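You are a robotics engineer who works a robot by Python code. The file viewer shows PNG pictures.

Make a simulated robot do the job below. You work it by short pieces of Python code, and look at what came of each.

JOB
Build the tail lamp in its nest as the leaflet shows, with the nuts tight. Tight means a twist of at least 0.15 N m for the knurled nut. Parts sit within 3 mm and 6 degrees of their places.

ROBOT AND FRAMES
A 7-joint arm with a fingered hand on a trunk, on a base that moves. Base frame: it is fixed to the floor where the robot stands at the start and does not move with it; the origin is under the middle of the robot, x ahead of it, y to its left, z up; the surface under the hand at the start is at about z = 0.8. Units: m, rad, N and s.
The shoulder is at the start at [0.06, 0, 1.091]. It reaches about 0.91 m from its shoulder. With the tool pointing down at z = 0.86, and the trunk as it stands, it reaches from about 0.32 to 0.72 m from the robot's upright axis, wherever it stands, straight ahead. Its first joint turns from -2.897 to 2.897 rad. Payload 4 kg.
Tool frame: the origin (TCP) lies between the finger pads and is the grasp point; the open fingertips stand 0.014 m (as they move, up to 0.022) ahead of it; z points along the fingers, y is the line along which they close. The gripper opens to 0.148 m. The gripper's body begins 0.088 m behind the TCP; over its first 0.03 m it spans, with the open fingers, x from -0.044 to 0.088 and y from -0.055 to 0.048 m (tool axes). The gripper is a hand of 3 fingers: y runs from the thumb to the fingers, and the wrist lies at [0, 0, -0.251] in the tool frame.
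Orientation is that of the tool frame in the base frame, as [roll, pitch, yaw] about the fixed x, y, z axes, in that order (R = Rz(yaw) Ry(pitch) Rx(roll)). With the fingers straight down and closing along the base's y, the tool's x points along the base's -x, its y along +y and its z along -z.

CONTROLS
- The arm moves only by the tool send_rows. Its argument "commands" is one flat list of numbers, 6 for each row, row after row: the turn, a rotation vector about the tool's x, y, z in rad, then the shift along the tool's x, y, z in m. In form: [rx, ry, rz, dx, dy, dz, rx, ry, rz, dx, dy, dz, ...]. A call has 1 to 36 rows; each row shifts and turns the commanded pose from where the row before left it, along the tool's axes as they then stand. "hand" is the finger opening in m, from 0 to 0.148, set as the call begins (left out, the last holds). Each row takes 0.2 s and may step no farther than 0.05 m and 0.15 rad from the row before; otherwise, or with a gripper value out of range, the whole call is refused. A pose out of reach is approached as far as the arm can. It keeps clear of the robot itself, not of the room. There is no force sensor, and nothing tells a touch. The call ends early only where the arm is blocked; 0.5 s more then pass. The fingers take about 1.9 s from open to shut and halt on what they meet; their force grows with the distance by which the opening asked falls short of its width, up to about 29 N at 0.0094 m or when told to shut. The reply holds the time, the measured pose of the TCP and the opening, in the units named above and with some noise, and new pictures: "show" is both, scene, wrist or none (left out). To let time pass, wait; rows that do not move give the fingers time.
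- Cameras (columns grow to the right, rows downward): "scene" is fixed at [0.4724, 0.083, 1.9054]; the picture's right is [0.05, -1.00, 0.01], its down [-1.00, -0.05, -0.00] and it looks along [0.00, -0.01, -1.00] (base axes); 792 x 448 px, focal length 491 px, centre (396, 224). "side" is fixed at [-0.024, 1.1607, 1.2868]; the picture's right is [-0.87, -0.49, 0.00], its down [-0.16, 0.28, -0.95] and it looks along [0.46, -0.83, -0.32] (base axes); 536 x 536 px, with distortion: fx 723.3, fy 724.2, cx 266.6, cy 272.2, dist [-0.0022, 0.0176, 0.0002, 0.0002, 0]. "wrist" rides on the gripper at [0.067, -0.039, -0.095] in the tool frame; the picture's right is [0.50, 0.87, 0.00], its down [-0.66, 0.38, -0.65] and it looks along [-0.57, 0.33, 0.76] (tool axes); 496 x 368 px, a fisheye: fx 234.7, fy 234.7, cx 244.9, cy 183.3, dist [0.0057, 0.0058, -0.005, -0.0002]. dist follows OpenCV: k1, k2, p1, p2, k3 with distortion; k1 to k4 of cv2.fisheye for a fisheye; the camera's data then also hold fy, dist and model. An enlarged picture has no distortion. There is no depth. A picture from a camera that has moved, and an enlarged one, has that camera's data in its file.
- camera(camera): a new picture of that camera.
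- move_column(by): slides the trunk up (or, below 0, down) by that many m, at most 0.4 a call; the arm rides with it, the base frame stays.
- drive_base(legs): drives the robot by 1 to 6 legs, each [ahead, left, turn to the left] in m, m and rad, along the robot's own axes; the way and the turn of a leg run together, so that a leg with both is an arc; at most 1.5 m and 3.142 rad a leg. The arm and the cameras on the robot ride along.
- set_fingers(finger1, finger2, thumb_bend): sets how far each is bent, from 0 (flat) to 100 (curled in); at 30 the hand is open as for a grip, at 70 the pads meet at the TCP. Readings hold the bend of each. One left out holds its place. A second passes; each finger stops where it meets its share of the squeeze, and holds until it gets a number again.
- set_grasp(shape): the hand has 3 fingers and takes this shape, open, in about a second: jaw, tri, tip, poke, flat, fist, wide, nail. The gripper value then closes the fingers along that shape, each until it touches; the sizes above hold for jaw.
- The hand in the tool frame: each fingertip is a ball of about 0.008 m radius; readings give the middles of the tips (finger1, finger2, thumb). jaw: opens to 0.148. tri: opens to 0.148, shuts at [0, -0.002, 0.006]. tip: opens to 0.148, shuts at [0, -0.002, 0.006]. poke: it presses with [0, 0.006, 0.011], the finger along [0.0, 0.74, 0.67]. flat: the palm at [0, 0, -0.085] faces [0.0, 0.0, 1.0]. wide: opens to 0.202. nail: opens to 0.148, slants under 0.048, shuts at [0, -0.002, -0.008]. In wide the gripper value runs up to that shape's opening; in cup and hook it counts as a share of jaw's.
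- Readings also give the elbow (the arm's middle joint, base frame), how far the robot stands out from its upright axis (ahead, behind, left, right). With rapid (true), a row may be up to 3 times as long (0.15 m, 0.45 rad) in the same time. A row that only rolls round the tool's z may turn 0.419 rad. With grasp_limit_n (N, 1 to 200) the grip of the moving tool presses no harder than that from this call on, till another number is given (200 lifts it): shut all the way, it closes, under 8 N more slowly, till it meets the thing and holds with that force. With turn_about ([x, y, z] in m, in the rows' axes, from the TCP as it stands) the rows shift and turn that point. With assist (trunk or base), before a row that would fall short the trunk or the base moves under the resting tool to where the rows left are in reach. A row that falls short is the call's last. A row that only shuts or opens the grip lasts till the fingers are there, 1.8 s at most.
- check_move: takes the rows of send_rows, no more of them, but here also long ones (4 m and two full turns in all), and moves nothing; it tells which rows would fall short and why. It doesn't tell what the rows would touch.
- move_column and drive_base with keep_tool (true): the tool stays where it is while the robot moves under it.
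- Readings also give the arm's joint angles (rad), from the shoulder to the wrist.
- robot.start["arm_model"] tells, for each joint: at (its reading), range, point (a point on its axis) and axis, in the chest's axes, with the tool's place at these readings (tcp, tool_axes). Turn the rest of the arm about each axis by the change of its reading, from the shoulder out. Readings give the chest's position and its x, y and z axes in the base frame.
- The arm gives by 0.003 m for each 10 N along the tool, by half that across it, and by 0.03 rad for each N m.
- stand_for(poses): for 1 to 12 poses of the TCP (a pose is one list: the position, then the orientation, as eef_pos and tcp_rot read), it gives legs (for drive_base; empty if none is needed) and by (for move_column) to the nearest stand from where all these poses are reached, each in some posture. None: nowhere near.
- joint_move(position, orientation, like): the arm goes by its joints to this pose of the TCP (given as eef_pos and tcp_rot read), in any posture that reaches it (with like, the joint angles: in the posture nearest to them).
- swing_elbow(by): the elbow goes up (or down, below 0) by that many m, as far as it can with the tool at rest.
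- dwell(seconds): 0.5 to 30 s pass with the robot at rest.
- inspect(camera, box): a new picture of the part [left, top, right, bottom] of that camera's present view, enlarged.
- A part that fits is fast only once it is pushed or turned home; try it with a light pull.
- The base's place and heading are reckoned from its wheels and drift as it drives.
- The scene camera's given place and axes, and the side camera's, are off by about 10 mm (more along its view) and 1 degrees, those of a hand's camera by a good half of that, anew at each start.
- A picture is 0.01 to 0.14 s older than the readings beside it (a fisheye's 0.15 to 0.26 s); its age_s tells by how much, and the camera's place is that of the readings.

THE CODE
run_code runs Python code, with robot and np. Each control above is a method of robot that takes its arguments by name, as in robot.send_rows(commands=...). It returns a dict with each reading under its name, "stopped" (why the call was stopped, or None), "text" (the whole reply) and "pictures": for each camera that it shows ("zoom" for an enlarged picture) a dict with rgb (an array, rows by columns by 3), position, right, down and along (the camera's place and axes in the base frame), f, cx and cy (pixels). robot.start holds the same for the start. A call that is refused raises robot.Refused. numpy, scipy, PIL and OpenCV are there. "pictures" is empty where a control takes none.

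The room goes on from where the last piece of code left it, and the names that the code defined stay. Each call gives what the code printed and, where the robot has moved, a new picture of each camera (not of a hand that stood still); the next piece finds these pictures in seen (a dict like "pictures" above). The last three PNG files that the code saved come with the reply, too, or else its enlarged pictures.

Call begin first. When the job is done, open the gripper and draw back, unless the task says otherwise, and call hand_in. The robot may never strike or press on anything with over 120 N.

Request:
begin()

```text
The code runs in /workdir/runs/start0.
t: 0.0
eef_pos: [0.3166, -0.1487, 1.1039]
tcp_rot: [3.141, 0.0, -3.141]
gripper_width: 0.1479
shape: jaw
bend: [30.0, 30.0, 30.0]
fingertips: [[0.0711, 0.0409, 0.0061], [-0.0703, 0.0409, 0.0061], [0.0, -0.0819, 0.006]]
joint angles: [0.309, -0.169, -0.188, 2.082, -0.033, 1.227, -2.054]
elbow: [0.0404, 0.0003, 1.4314]
trunk travel left (down, up): [-0.526, 0.064]
robot x, y, heading: [-0.0021, 0.0014, 0.002]
stands out: [0.4, 0.285, 0.325, 0.261]
chest position: [0.0004, 0.0009, 1.0912]
chest axes: [[1.0, 0.0, 0.0], [0.0, 1.0, 0.0], [0.0, 0.0, 1.0]]
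at 0 s; pictures: scene, wrist, side
```

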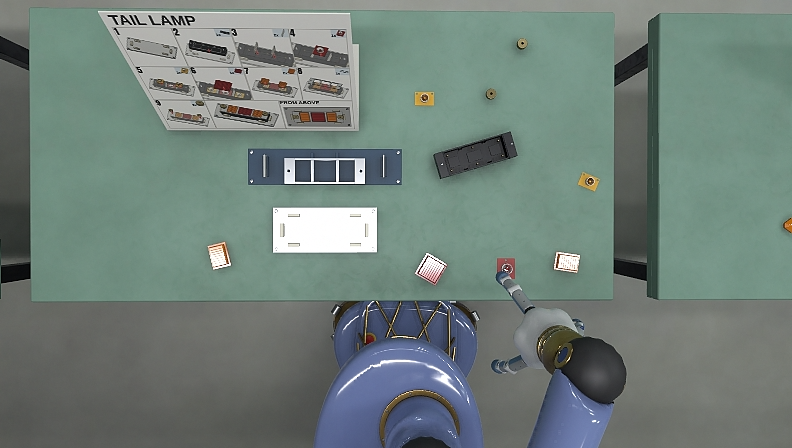

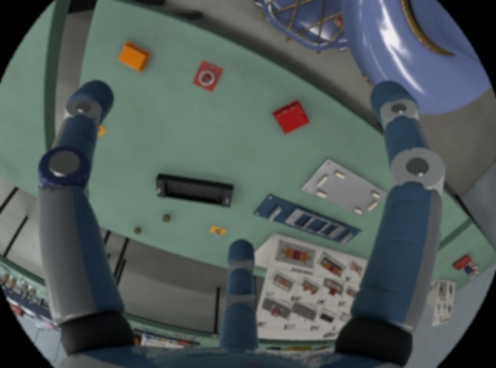

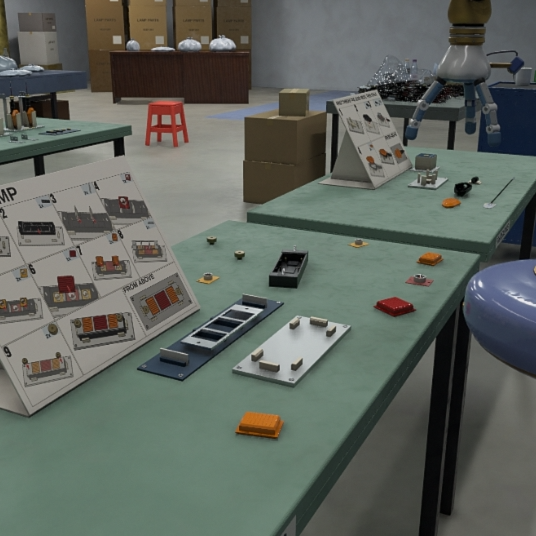

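```python
from PIL import Image
import cv2, time
print(robot.start.keys())
print(robot.start['arm_model'])
def save(p,name,scale=1):
    im=Image.fromarray(p['rgb'] if isinstance(p,dict) else p)
    if scale!=1: im=im.resize((int(im.width*scale),int(im.height*scale)),Image.LANCZOS)
    im.save(name)
r=robot.inspect(camera='scene',box=[95,5,365,135]); save(r['pictures']['zoom'],'a.png'); print({k:v for k,v in r['pictures']['zoom'].items() if k!='rgb'}, r['pictures']['zoom']['rgb'].shape)
r=robot.inspect(camera='side',box=[0,150,210,420]); save(r['pictures']['zoom'],'b.png')
print(r['text'])
```

```text
dict_keys(['stopped', 'text', 't', 'eef_pos', 'tcp_rot', 'gripper_width', 'shape', 'bend', 'fingertips', 'joint angles', 'elbow', 'trunk travel left (down, up)', 'robot x, y, heading', 'stands out', 'chest position', 'chest axes', 'pictures', 'arm_model'])
{'at': [0.30927, -0.16965, -0.18867, 2.082, -0.03368, 1.22627, -2.05478], 'range': [[-2.86234, 2.86234], [-1.46608, 2.05949], [-2.56563, 2.56563], [0.03491, 2.56563], [-2.86234, 2.86234], [-2.00713, 2.00713], [-3.00197, 3.00197]], 'point': [[0.06, 0.0, -0.1617], [0.06, 0.0, 0.0002], [0.0438, 0.0051, 0.0997], [0.0375, 0.0, 0.338], [0.134, -0.0522, 0.3374], [0.3173, -0.1485, 0.2632], [0.3173, -0.1485, 0.1932]], 'axis': [[0.0, 0.0, -1.0], [0.3044, 0.9525, 0.0], [-0.1608, 0.0514, 0.9856], [0.475, 0.8794, 0.0317], [0.8332, -0.4379, -0.3377], [0.4652, 0.8852, -0.0001], [0.0, -0.0001, -1.0]], 'slides': [False, False, False, False, False, False, False], 'tcp': [0.3173, -0.1485, 0.0125], 'tool_axes': [[-1.0, -0.0001, 0.0], [-0.0001, 1.0, -0.0001], [0.0, -0.0001, -1.0]]}
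{'position': array([0.4724, 0.083 , 1.9054]), 'right': array([ 0.0484, -0.9988,  0.0123]), 'down': array([-0.9988, -0.0485, -0.0022]), 'along': array([ 0.0028, -0.0122, -0.9999]), 'f': 1440.7, 'cx': 882.9, 'cy': 657.1, 'age_s': 0.044} (448, 792, 3)
1.99 times; it has an f, cx and cy of its own
at 0 s; pictures: a.png, b.png
```

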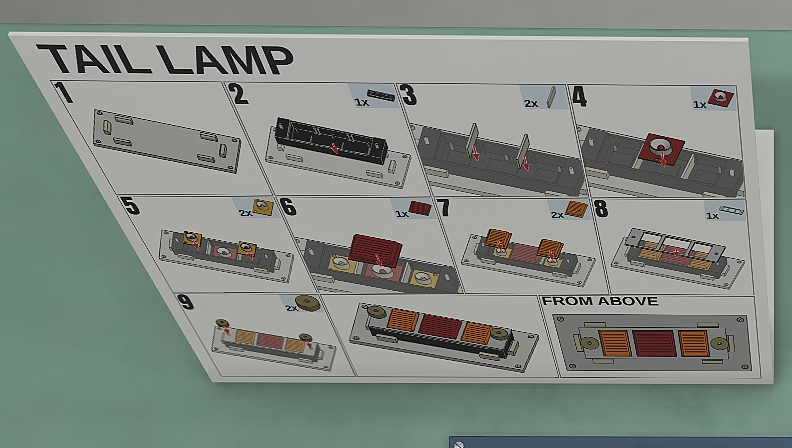

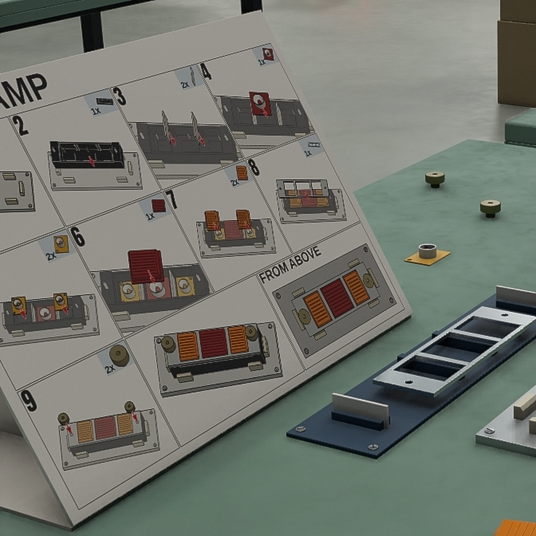

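```python
r=robot.inspect(camera='scene',box=[105,20,237,95]); save(r['pictures']['zoom'],'a.png',1.6)
r=robot.inspect(camera='scene',box=[225,25,357,100]); save(r['pictures']['zoom'],'b.png',1.6)
r=robot.inspect(camera='scene',box=[135,60,267,135]); save(r['pictures']['zoom'],'c.png',1.6)
```

```text
at 0 s; pictures: a.png, b.png, c.png
```

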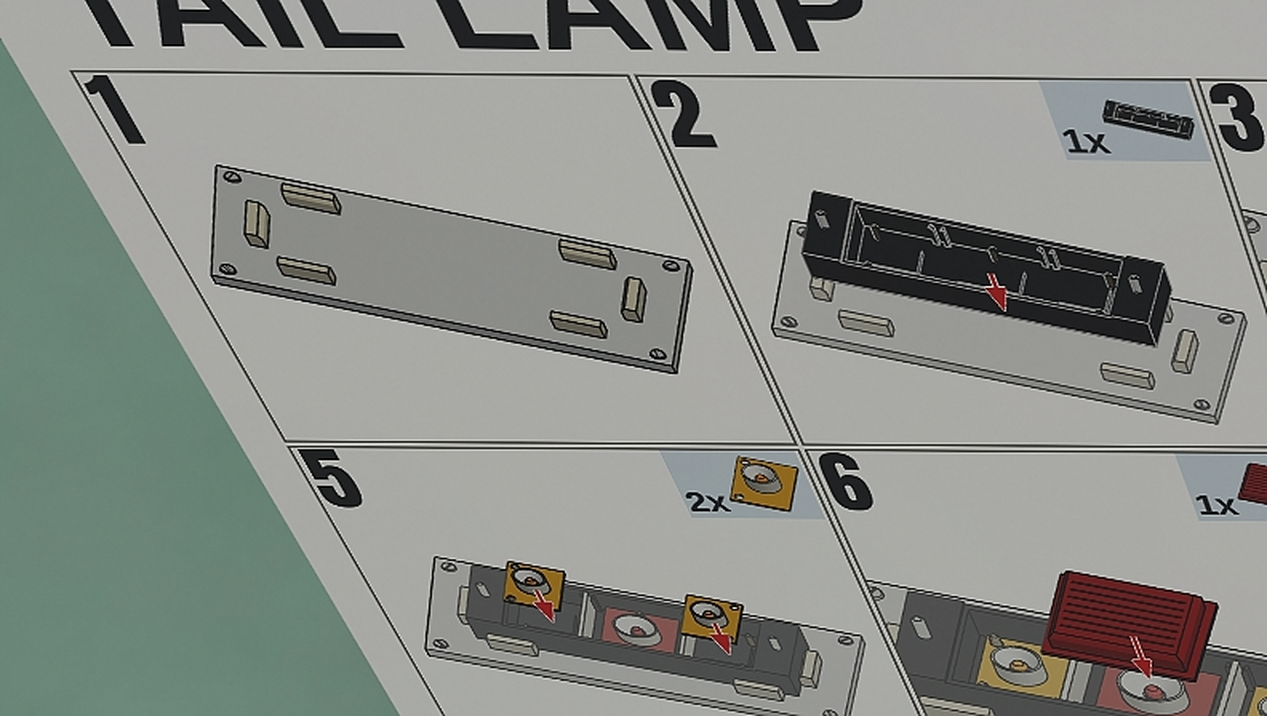

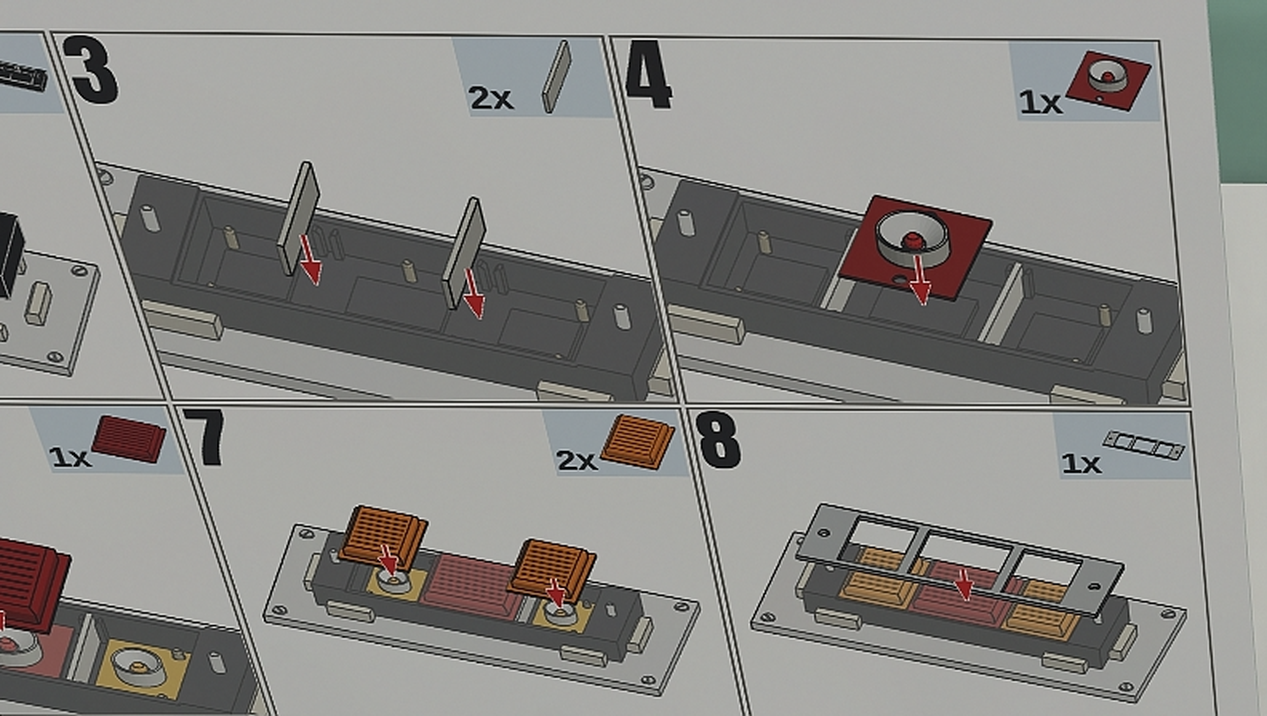

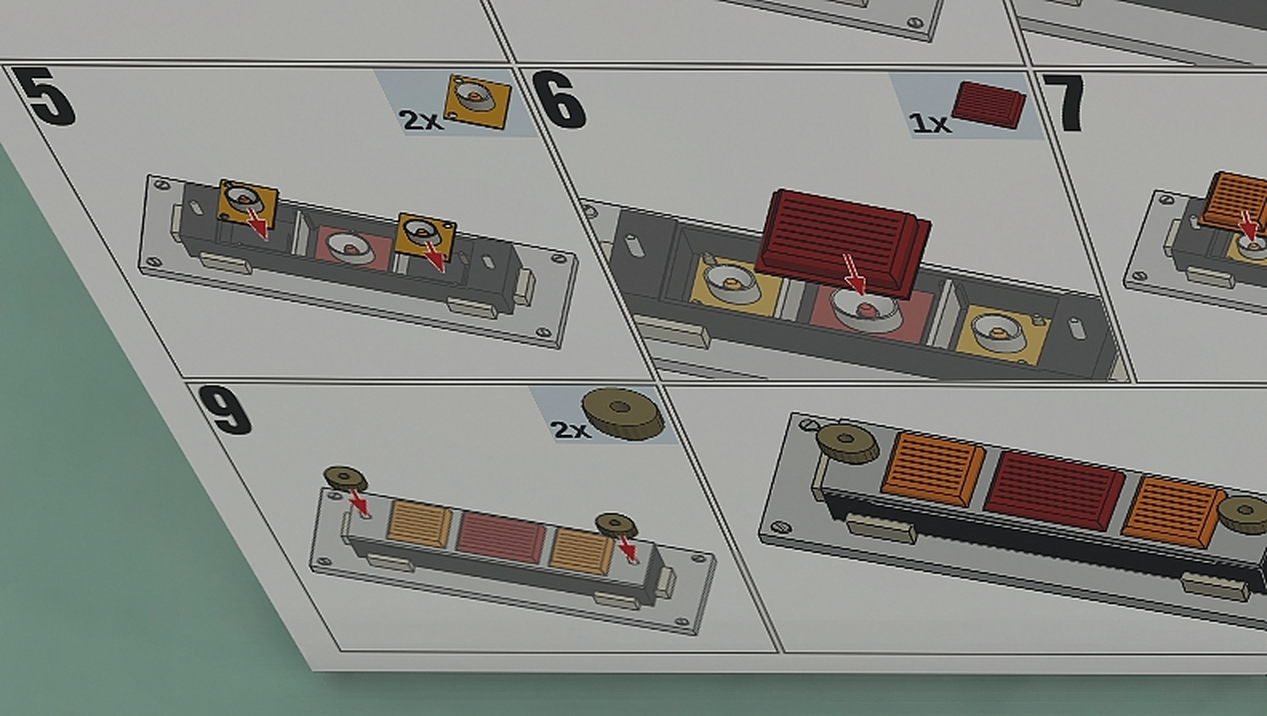

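```python
r=robot.inspect(camera='scene',box=[230,60,362,135]); save(r['pictures']['zoom'],'a.png',1.6)
r=robot.inspect(camera='scene',box=[240,130,420,265]); save(r['pictures']['zoom'],'b.png',1.6)
r=robot.inspect(camera='scene',box=[405,115,537,190]); save(r['pictures']['zoom'],'c.png',1.6)
```

```text
at 0 s; pictures: a.png, b.png, c.png
```

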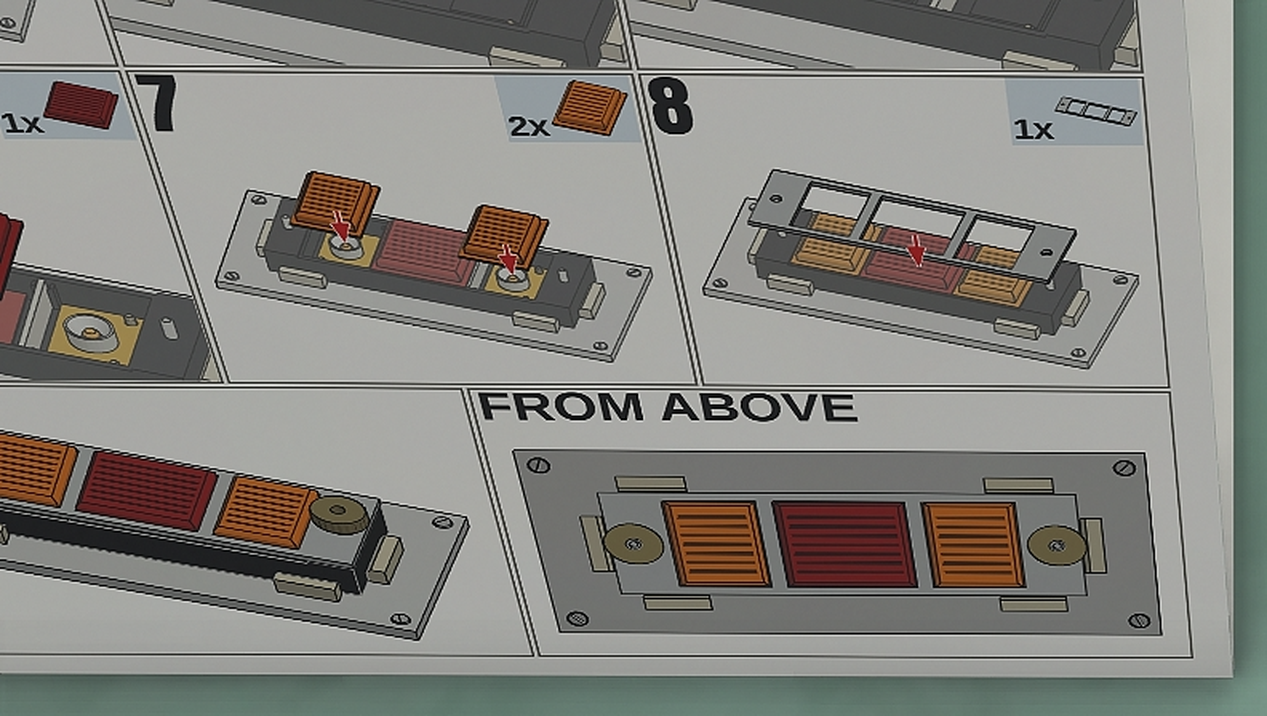

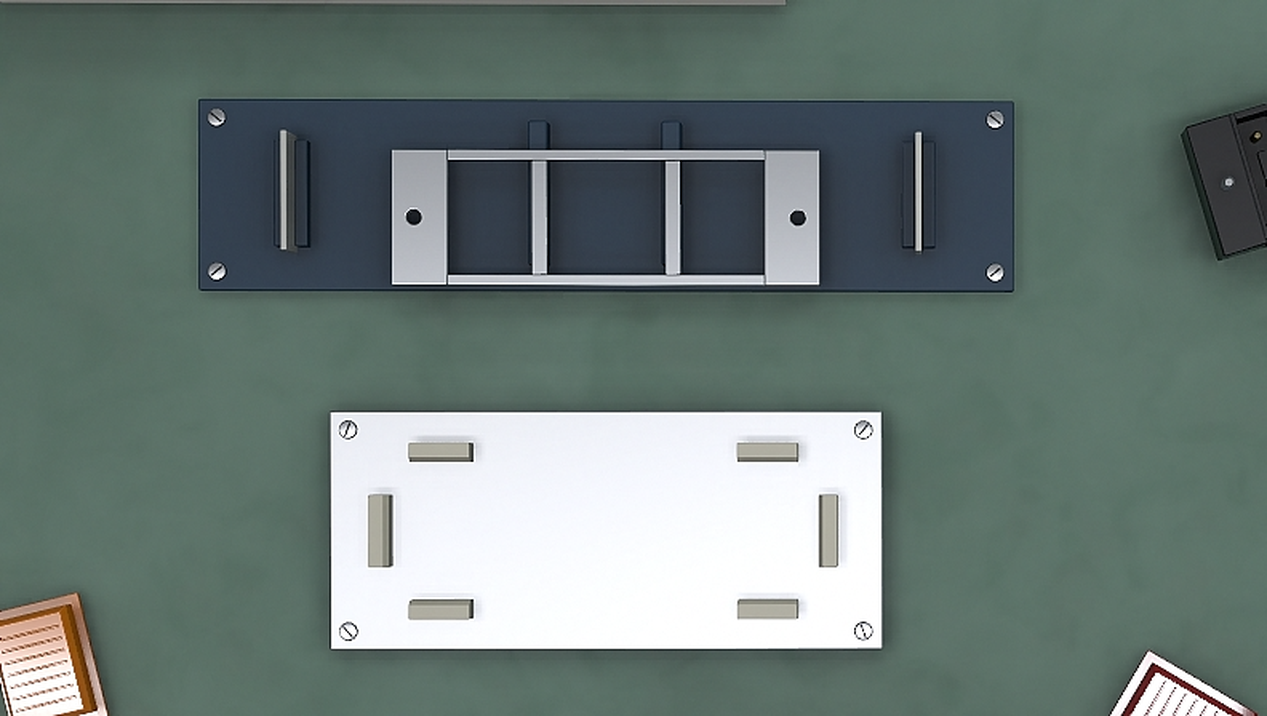

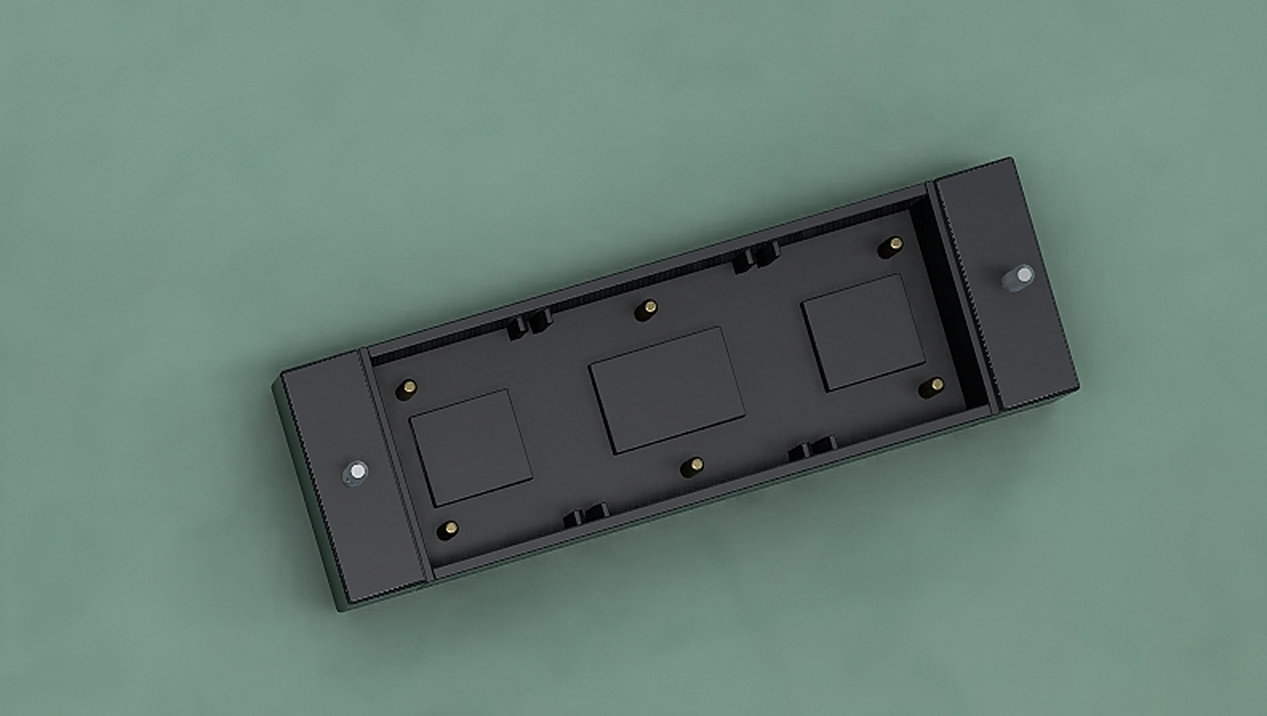

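```python
def zoom(cam,box,name=None,scale=1):
    r=robot.inspect(camera=cam,box=[int(round(b)) for b in box]); p=r['pictures']['zoom']
    if name: save(p,name,scale)
    return p
p1=zoom('scene',[400,30,532,115],'a.png',1.6)
p2=zoom('scene',[480,220,612,295],'b.png',1.6)
p3=zoom('scene',[520,145,652,220],'c.png',1.6)
```

```text
at 0 s; pictures: a.png, b.png, c.png
```

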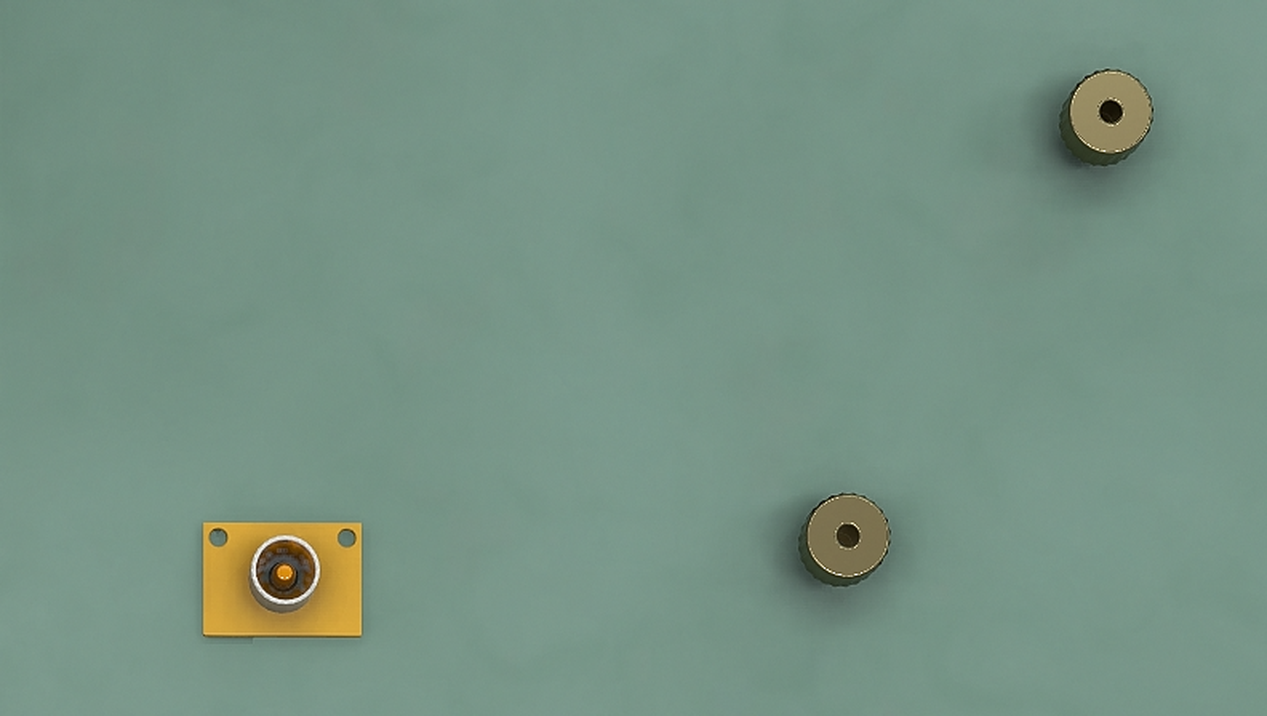

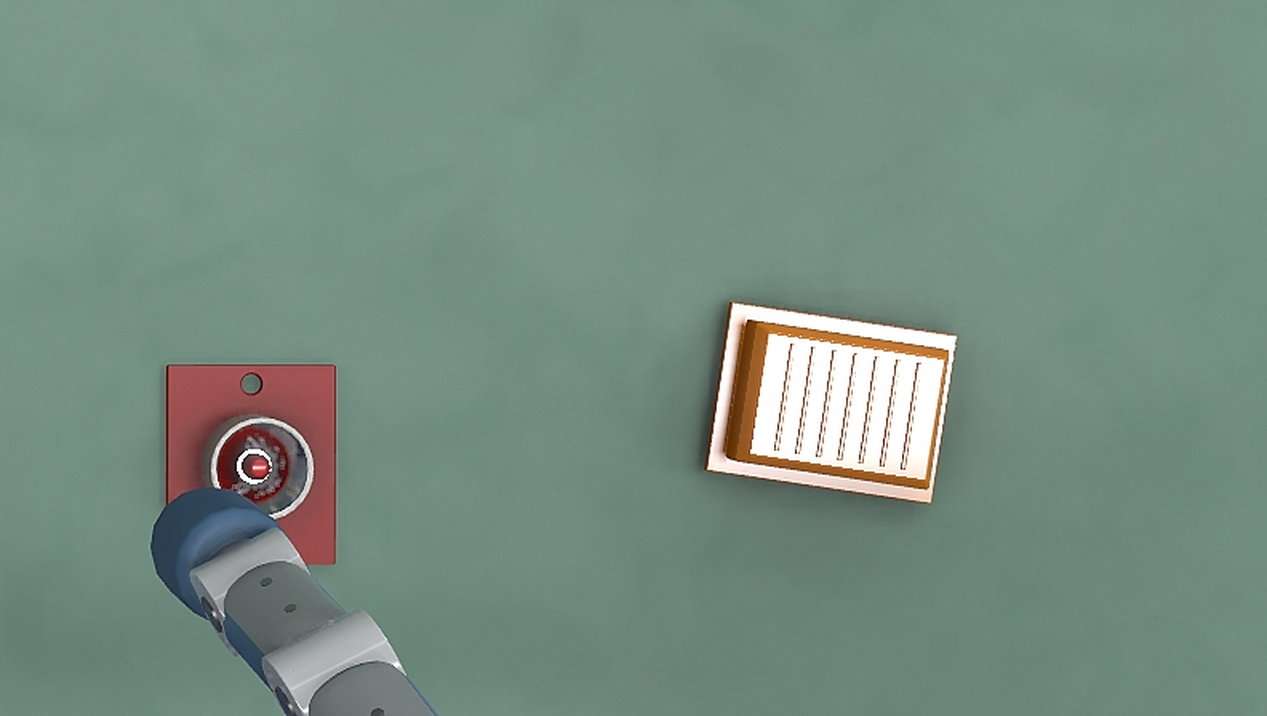

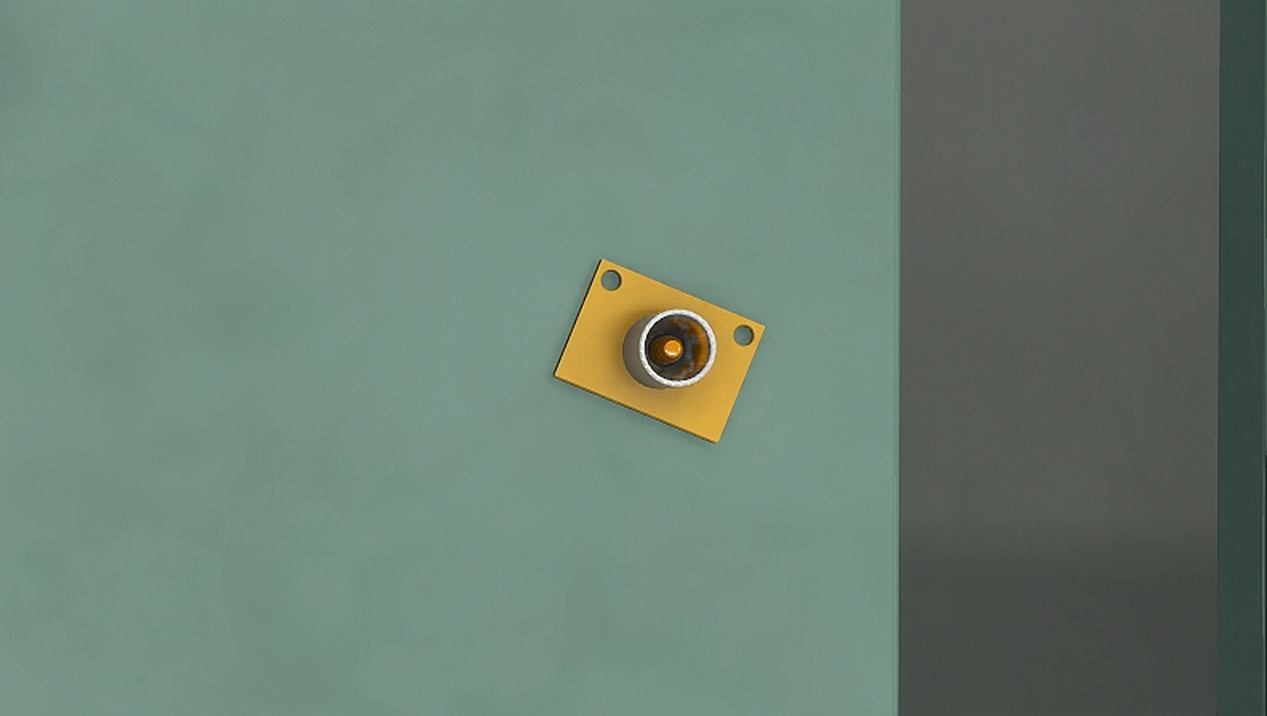

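```python
p1=zoom('side',[180,215,320,300],'a.png',2)
p2=zoom('side',[330,220,460,330],'b.png',2)
p3=zoom('side',[130,280,360,400],'c.png',2)
```

```text
at 0 s; pictures: a.png, b.png, c.png
```

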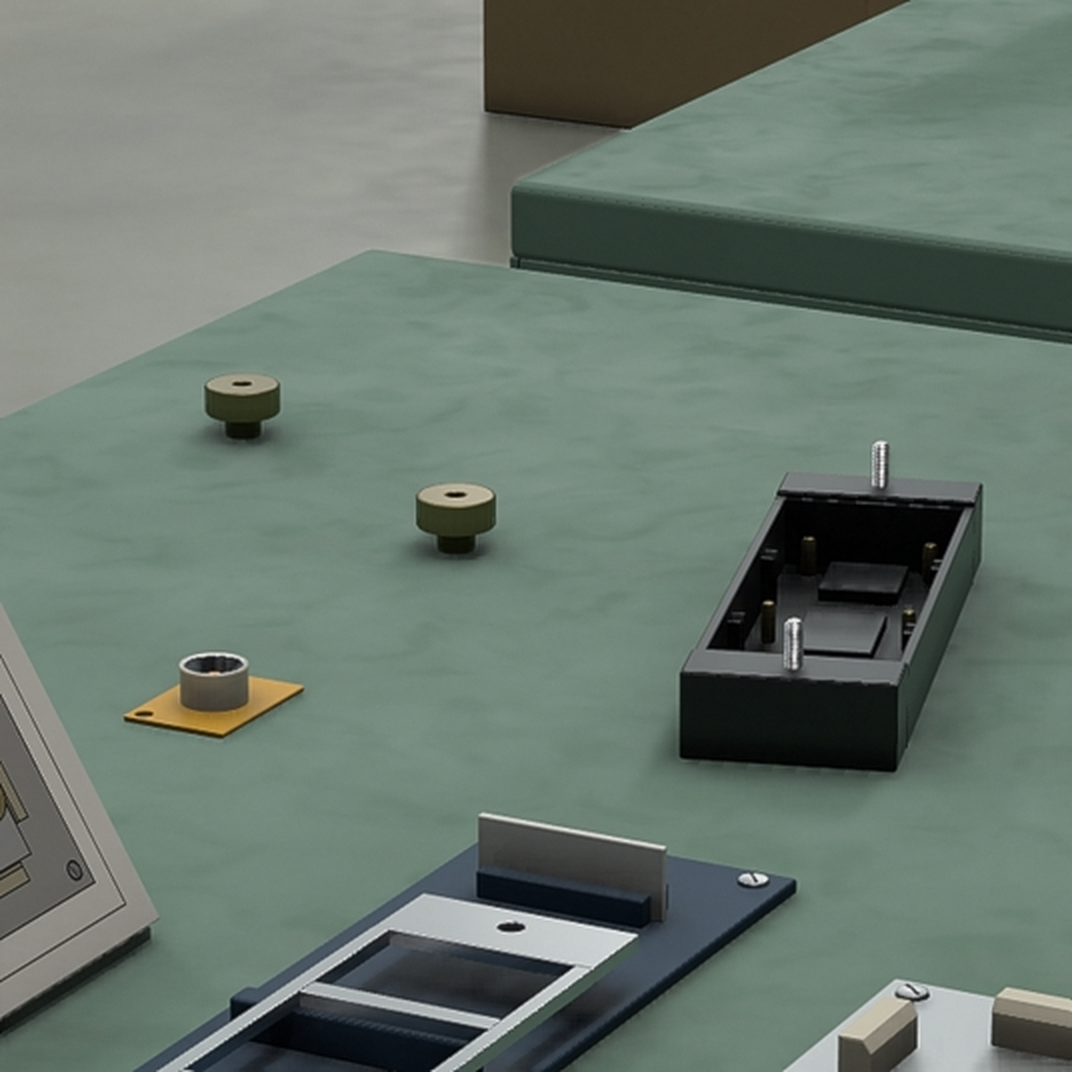

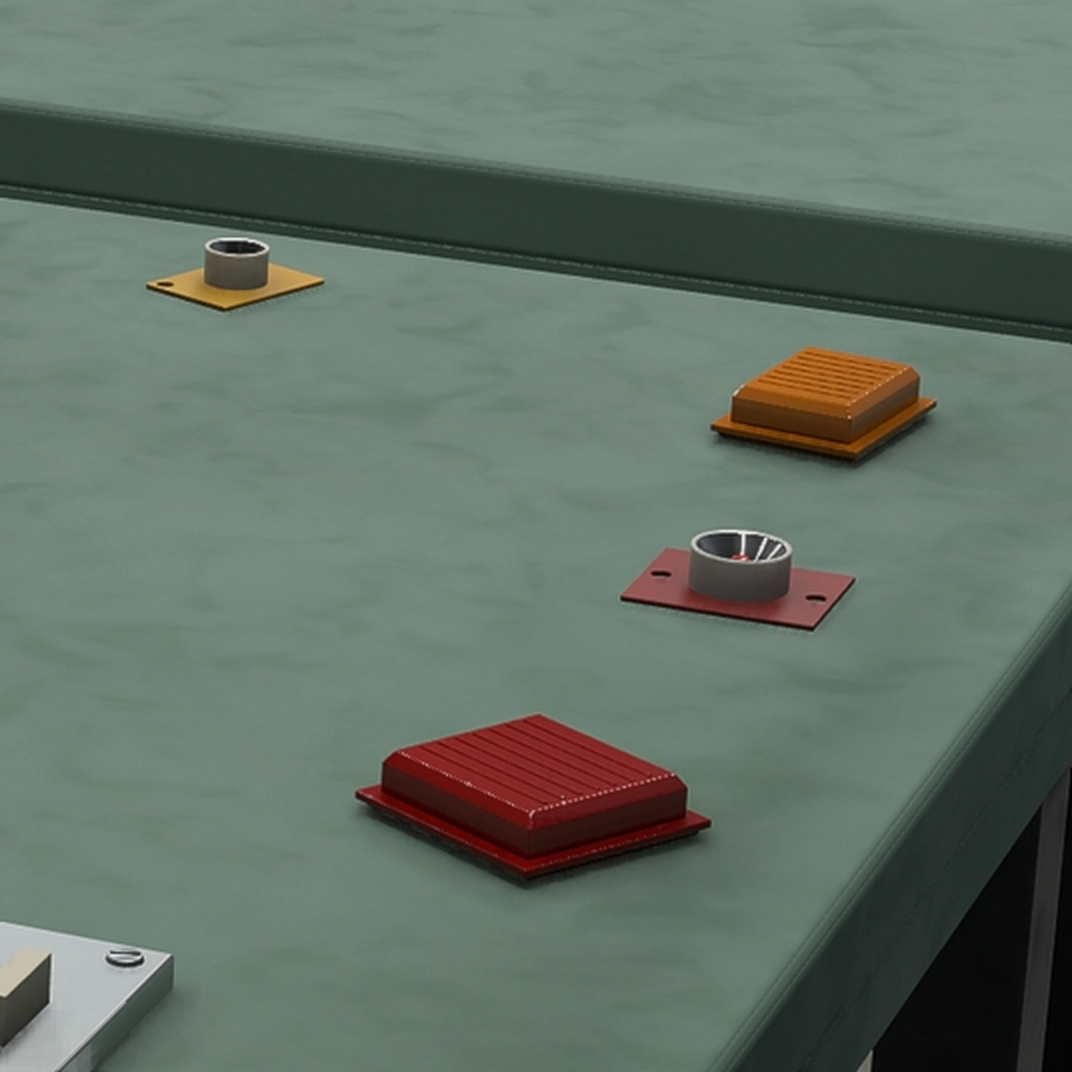

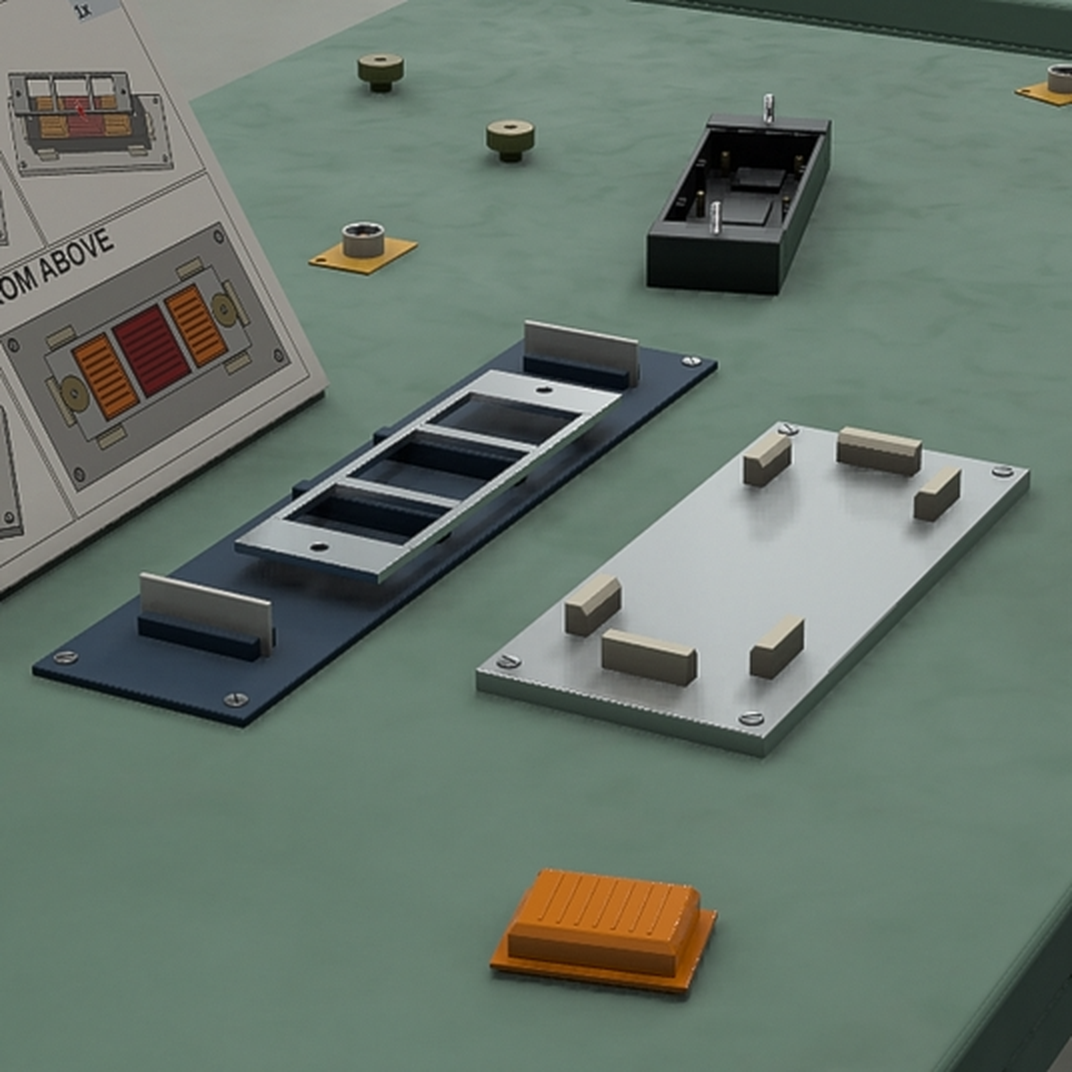

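```python
from scipy.spatial.transform import Rotation as Rot
from scipy.optimize import least_squares
np.set_printoptions(precision=4,suppress=True,linewidth=160)
S0=robot.start['pictures']
for k,v in S0.items(): print(k,{a:b for a,b in v.items() if a!='rgb'})
def ray(p,u,v):
    d=np.array(p['along'])+np.array(p['right'])*(u-p['cx'])/p['f']+np.array(p['down'])*(v-p['cy'])/p.get('fy',p['f'])
    return d/np.linalg.norm(d)
def onz(p,u,v,z):
    d=ray(p,u,v); o=np.array(p['position']); return o+d*(z-o[2])/d[2]
for n,(u,v) in dict(nest=(325,230),rack=(325,167),nut1=(521,44),nut2=(491,94),amb1=(424,99),amb2=(589,182),red=(506,268),lensA=(567,262),lensB=(219,256),lensR=(431,268),hous=(475,155),edge=(400,300),faredge=(500,11),leaf=(358,130),leaf2=(167,130)).items():
    print(n,onz(S0['scene'],u,v,0.8))
print(robot.stand_for(poses=[[0.89,-0.19,0.815,3.141,0,-3.141]]))
r=robot.camera(camera='side'); print(r['text']); print(r.keys())
p=zoom('wrist',[130,140,270,245],'a.png',2); print({a:b for a,b in p.items() if a!='rgb'})
```

```text
scene {'position': array([0.4724, 0.083 , 1.9054]), 'right': array([ 0.0484, -0.9988,  0.0123]), 'down': array([-0.9988, -0.0485, -0.0022]), 'along': array([ 0.0028, -0.0122, -0.9999]), 'f': 491.1, 'cx': 396.0, 'cy': 224.0, 'age_s': 0.044}
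wrist {'position': array([ 0.2509, -0.1884,  1.1979]), 'right': array([-0.4992,  0.8665, -0.0026]), 'down': array([0.6548, 0.3792, 0.6538]), 'along': array([ 0.5675,  0.3246, -0.7567]), 'f': 234.7, 'cx': 244.9, 'cy': 183.3, 'fy': 234.7, 'dist': array([ 0.0057,  0.0058, -0.005 , -0.0002]), 'model': 'fisheye', 'age_s': 0.234}
side {'position': array([-0.024 ,  1.1607,  1.2868]), 'right': array([-0.8725, -0.4885,  0.    ]), 'down': array([-0.1568,  0.28  , -0.9471]), 'along': array([ 0.4627, -0.8264, -0.3209]), 'f': 723.3, 'cx': 266.6, 'cy': 272.2, 'fy': 724.2, 'dist': array([-0.0022,  0.0176,  0.0002,  0.0002,  0.    ]), 'model': 'radial', 'age_s': 0.047}
nest [0.4543 0.2282 0.8   ]
rack [0.5957 0.2351 0.8   ]
nut1 [ 0.8955 -0.193   0.8   ]
nut2 [ 0.779  -0.1305  0.8   ]
amb1 [0.76   0.0201 0.8   ]
amb2 [ 0.5916 -0.3621  0.8   ]
red [ 0.3883 -0.1833  0.8   ]
lensA [ 0.4084 -0.3208  0.8   ]
lensB [0.3847 0.4622 0.8   ]
lensR [ 0.3803 -0.0141  0.8   ]
hous [ 0.6396 -0.101   0.8   ]
edge [0.3051 0.0522 0.8   ]
faredge [ 0.9675 -0.1419  0.8   ]
leaf [0.6826 0.1652 0.8   ]
leaf2 [0.6609 0.592  0.8   ]
{'stopped': None, 'text': 'legs: [[0.375, 0.0, 0.0]]\nby: 0.0', 'legs': [[0.375, 0.0, 0.0]], 'by': 0.0, 'pictures': {}}
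taken
dict_keys(['stopped', 'text', 'taken', 'pictures'])
{'position': array([ 0.2509, -0.1884,  1.1979]), 'right': array([-0.4992,  0.8665, -0.0026]), 'down': array([0.6548, 0.3792, 0.6538]), 'along': array([ 0.5675,  0.3246, -0.7567]), 'f': 756.7, 'cx': 412.6, 'cy': 213.8, 'age_s': 0.234}
at 0 s; pictures: scene, wrist, side, a.png
```

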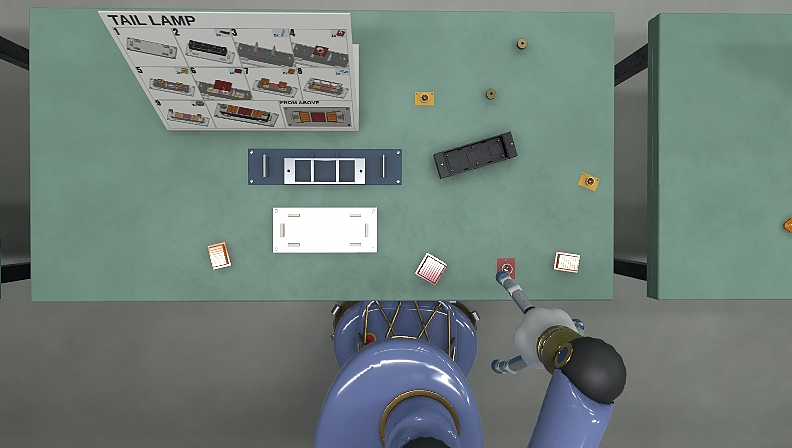

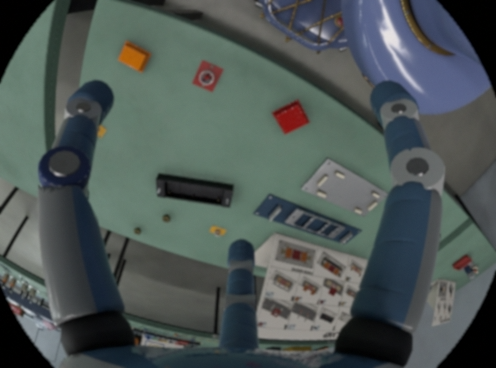

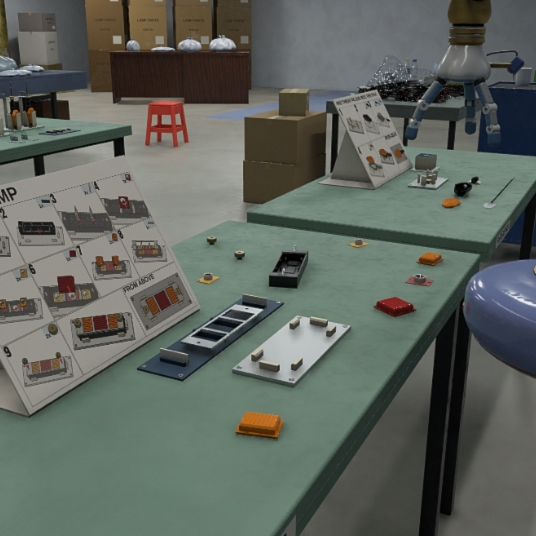

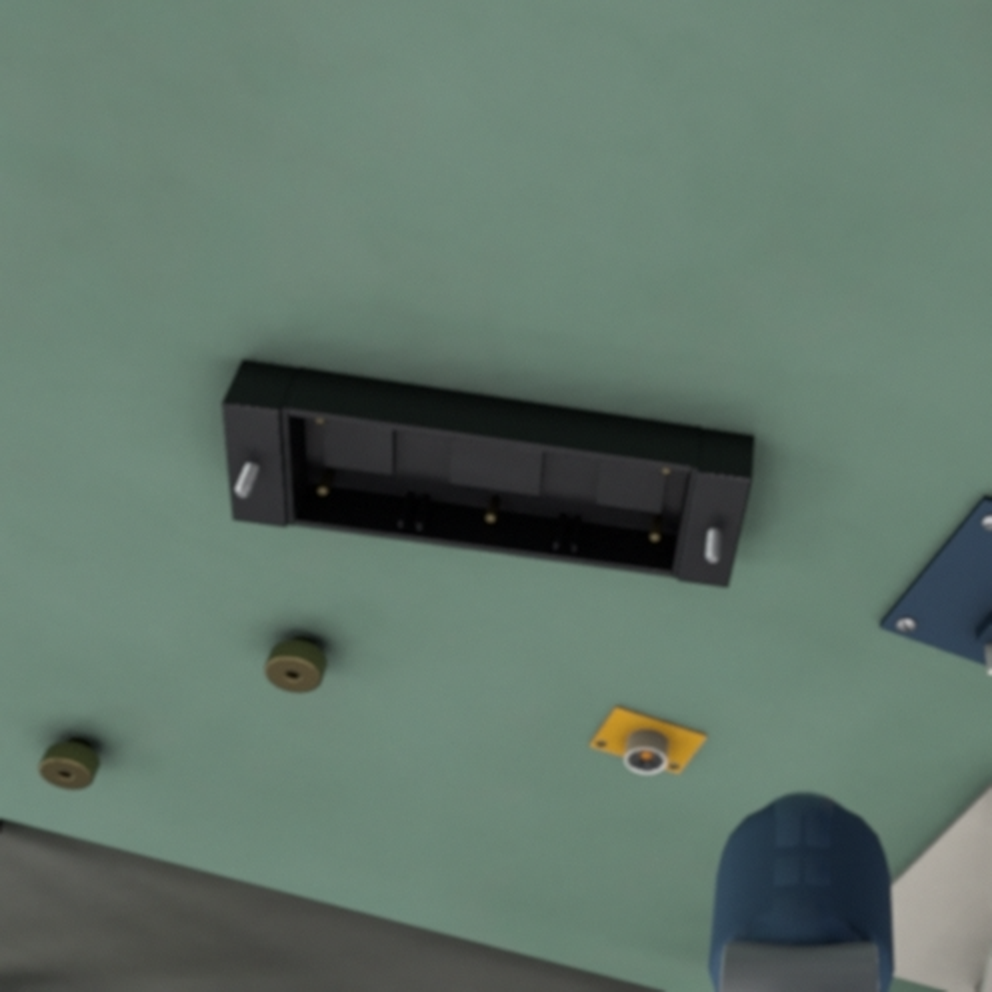

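```python
def Rm(r): return Rot.from_euler('xyz',r['tcp_rot']).as_matrix()
L=[]
for i in range(8):
    r=robot.dwell(seconds=0.5); L.append(r)
print(r['text'])
P=np.array([x['eef_pos'] for x in L]); print(P, P.std(0))
print(np.array([x['tcp_rot'] for x in L]))
print(np.array([x['joint angles'] for x in L]))
print(np.array([x['chest position'] for x in L]))
print(np.array([x['robot x, y, heading'] for x in L]))
print(np.array([x['gripper_width'] for x in L]))
for i in range(3):
    p=robot.camera(camera='wrist')['pictures']['wrist']; print(p['position'],p['along'])
```

```text
t: 4.1
eef_pos: [0.3166, -0.1487, 1.1039]
tcp_rot: [3.141, 0.0, -3.141]
gripper_width: 0.1479
shape: jaw
bend: [30.0, 30.0, 30.0]
fingertips: [[0.0711, 0.0409, 0.0061], [-0.0703, 0.0409, 0.0061], [0.0, -0.0819, 0.006]]
joint angles: [0.309, -0.169, -0.188, 2.082, -0.033, 1.227, -2.054]
elbow: [0.0404, 0.0003, 1.4314]
trunk travel left (down, up): [-0.526, 0.064]
robot x, y, heading: [-0.0021, 0.0014, 0.002]
stands out: [0.4, 0.285, 0.325, 0.261]
chest position: [0.0004, 0.0009, 1.0912]
chest axes: [[1.0, 0.0, 0.0], [0.0, 1.0, 0.0], [0.0, 0.0, 1.0]]
[[ 0.3167 -0.1487  1.1039]
 [ 0.3167 -0.1487  1.1039]
 [ 0.3166 -0.1487  1.1039]
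 [ 0.3166 -0.1487  1.1039]
 [ 0.3167 -0.1487  1.1039]
 [ 0.3167 -0.1487  1.1039]
 [ 0.3166 -0.1487  1.1039]
 [ 0.3166 -0.1487  1.1039]] [0. 0. 0.]
[[ 3.141  0.    -3.141]
 [ 3.141  0.    -3.141]
 [ 3.141  0.    -3.141]
 [ 3.141  0.    -3.141]
 [ 3.141  0.    -3.141]
 [ 3.141  0.    -3.141]
 [ 3.141  0.    -3.141]
 [ 3.141  0.    -3.141]]
[[ 0.309 -0.169 -0.188  2.082 -0.033  1.227 -2.054]
 [ 0.309 -0.169 -0.188  2.082 -0.033  1.227 -2.054]
 [ 0.309 -0.169 -0.188  2.082 -0.033  1.227 -2.054]
 [ 0.309 -0.169 -0.188  2.082 -0.033  1.227 -2.054]
 [ 0.309 -0.169 -0.188  2.082 -0.033  1.227 -2.054]
 [ 0.309 -0.169 -0.188  2.082 -0.033  1.227 -2.054]
 [ 0.309 -0.169 -0.188  2.082 -0.033  1.227 -2.054]
 [ 0.309 -0.169 -0.188  2.082 -0.033  1.227 -2.054]]
[[0.0004 0.0009 1.0912]
 [0.0004 0.0009 1.0912]
 [0.0004 0.0009 1.0912]
 [0.0004 0.0009 1.0912]
 [0.0004 0.0009 1.0912]
 [0.0004 0.0009 1.0912]
 [0.0004 0.0009 1.0912]
 [0.0004 0.0009 1.0912]]
[[-0.0021  0.0014  0.002 ]
 [-0.0021  0.0014  0.002 ]
 [-0.0021  0.0014  0.002 ]
 [-0.0021  0.0014  0.002 ]
 [-0.0021  0.0014  0.002 ]
 [-0.0021  0.0014  0.002 ]
 [-0.0021  0.0014  0.002 ]
 [-0.0021  0.0014  0.002 ]]
[0.1479 0.1479 0.1479 0.1479 0.1479 0.1479 0.1479 0.1479]
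[ 0.2509 -0.1884  1.1979] [ 0.5676  0.3246 -0.7567]
[ 0.2509 -0.1884  1.1979] [ 0.5676  0.3246 -0.7567]
[ 0.2509 -0.1884  1.1979] [ 0.5676  0.3246 -0.7567]
at 4 s; pictures: scene, wrist, side
```

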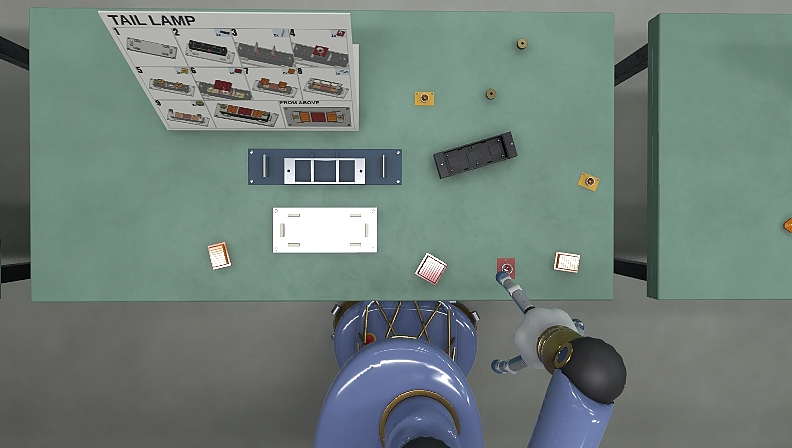

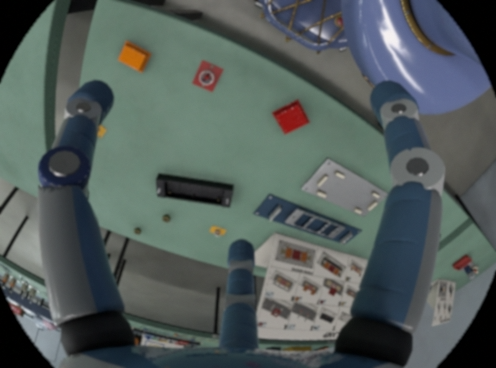

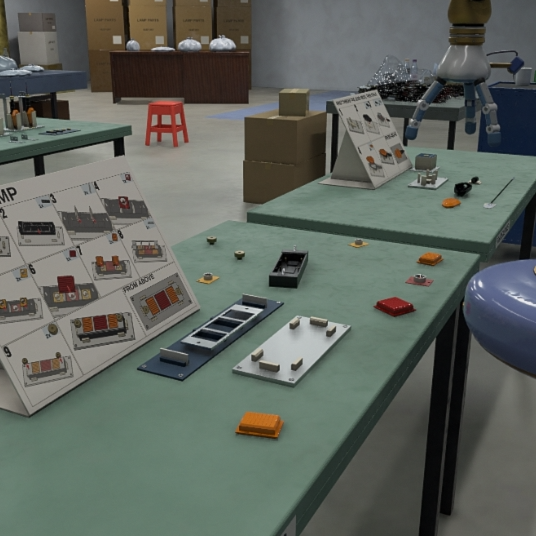

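```python
R0=np.diag([-1.,1,-1])
def Rz(a): return Rot.from_rotvec([0,0,a]).as_matrix()
def Rdown(psi_deg): return Rz(np.radians(psi_deg))@R0
class St: pass
st=St(); st.r=r; st.p=np.array(r['eef_pos']); st.R=Rm(r)
def plan(p0,Ra,p1,Rb,step=0.03,rstep=0.12,nmin=1):
    rv=Rot.from_matrix(Ra.T@Rb).as_rotvec()
    n=max(nmin,int(np.ceil(np.linalg.norm(p1-p0)/step-1e-9)),int(np.ceil(np.linalg.norm(rv)/rstep-1e-9)))
    rows=[];Rc=Ra.copy()
    for i in range(n):
        d=Rc.T@((p1-p0)/n)
        rows.append(list(rv/n)+list(d)); Rc=Rc@Rot.from_rotvec(rv/n).as_matrix()
    return rows
def psi_of(R): return np.degrees(np.arctan2(-R[0,1],R[1,1]))
def rep(r=None):
    r=r or st.r
    p=np.array(r['eef_pos']); R=Rm(r)
    print('t',r['t'],'pos',p,'psi %.2f'%psi_of(R),'err mm',(p-st.p)*1000,'rot err deg',np.degrees(Rot.from_matrix(R@st.R.T).as_rotvec()).round(2),'w',r['gripper_width'],'stop',r['stopped'])
def send(rows,**kw):
    r=robot.send_rows(commands=[float(x) for row in rows for x in row],**kw); st.r=r
    return r
def go(p=None,R=None,psi=None,step=0.03,rstep=0.12,nmin=1,quiet=False,pad=0,**kw):
    p=st.p.copy() if p is None else np.array(p,float)
    if psi is not None: R=Rdown(psi)
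    if R is None: R=st.R.copy()
    rows=plan(st.p,st.R,p,R,step,rstep,nmin)+[[0]*6]*pad
    for i in range(0,len(rows),36):
        r=send(rows[i:i+36],**kw)
        if r['stopped']:
            print('STOPPED',r['text']); st.p=np.array(r['eef_pos']); st.R=Rm(r); raise RuntimeError('stopped')
    st.p=p; st.R=R
    if not quiet: rep()
    return r
r=go([0.42,-0.05,1.03],psi=0); print(r['text'])
```

```text
t 5.7 pos [ 0.4224 -0.0494  1.0304] psi 0.03 err mm [2.4 0.6 0.4] rot err deg [-0.03  0.11  0.03] w 0.1479 stop None
t: 5.7
eef_pos: [0.4224, -0.0494, 1.0304]
tcp_rot: [-3.141, -0.002, -3.141]
gripper_width: 0.1479
shape: jaw
bend: [30.0, 30.0, 30.0]
fingertips: [[0.0711, 0.0409, 0.0061], [-0.0703, 0.0409, 0.0061], [0.0, -0.0819, 0.006]]
joint angles: [0.134, 0.108, 0.002, 2.025, -0.002, 1.011, -1.702]
elbow: [0.1306, -0.0098, 1.4219]
joints allow a turn about the tool's z of: [4.712, -1.222]
trunk travel left (down, up): [-0.526, 0.064]
robot x, y, heading: [-0.0021, 0.0014, 0.002]
stands out: [0.504, 0.285, 0.325, 0.261]
chest position: [0.0003, 0.0008, 1.0912]
chest axes: [[1.0, 0.0, 0.0001], [0.0, 1.0, 0.0001], [-0.0001, -0.0001, 1.0]]
at 6 s; pictures: scene, wrist, side
```

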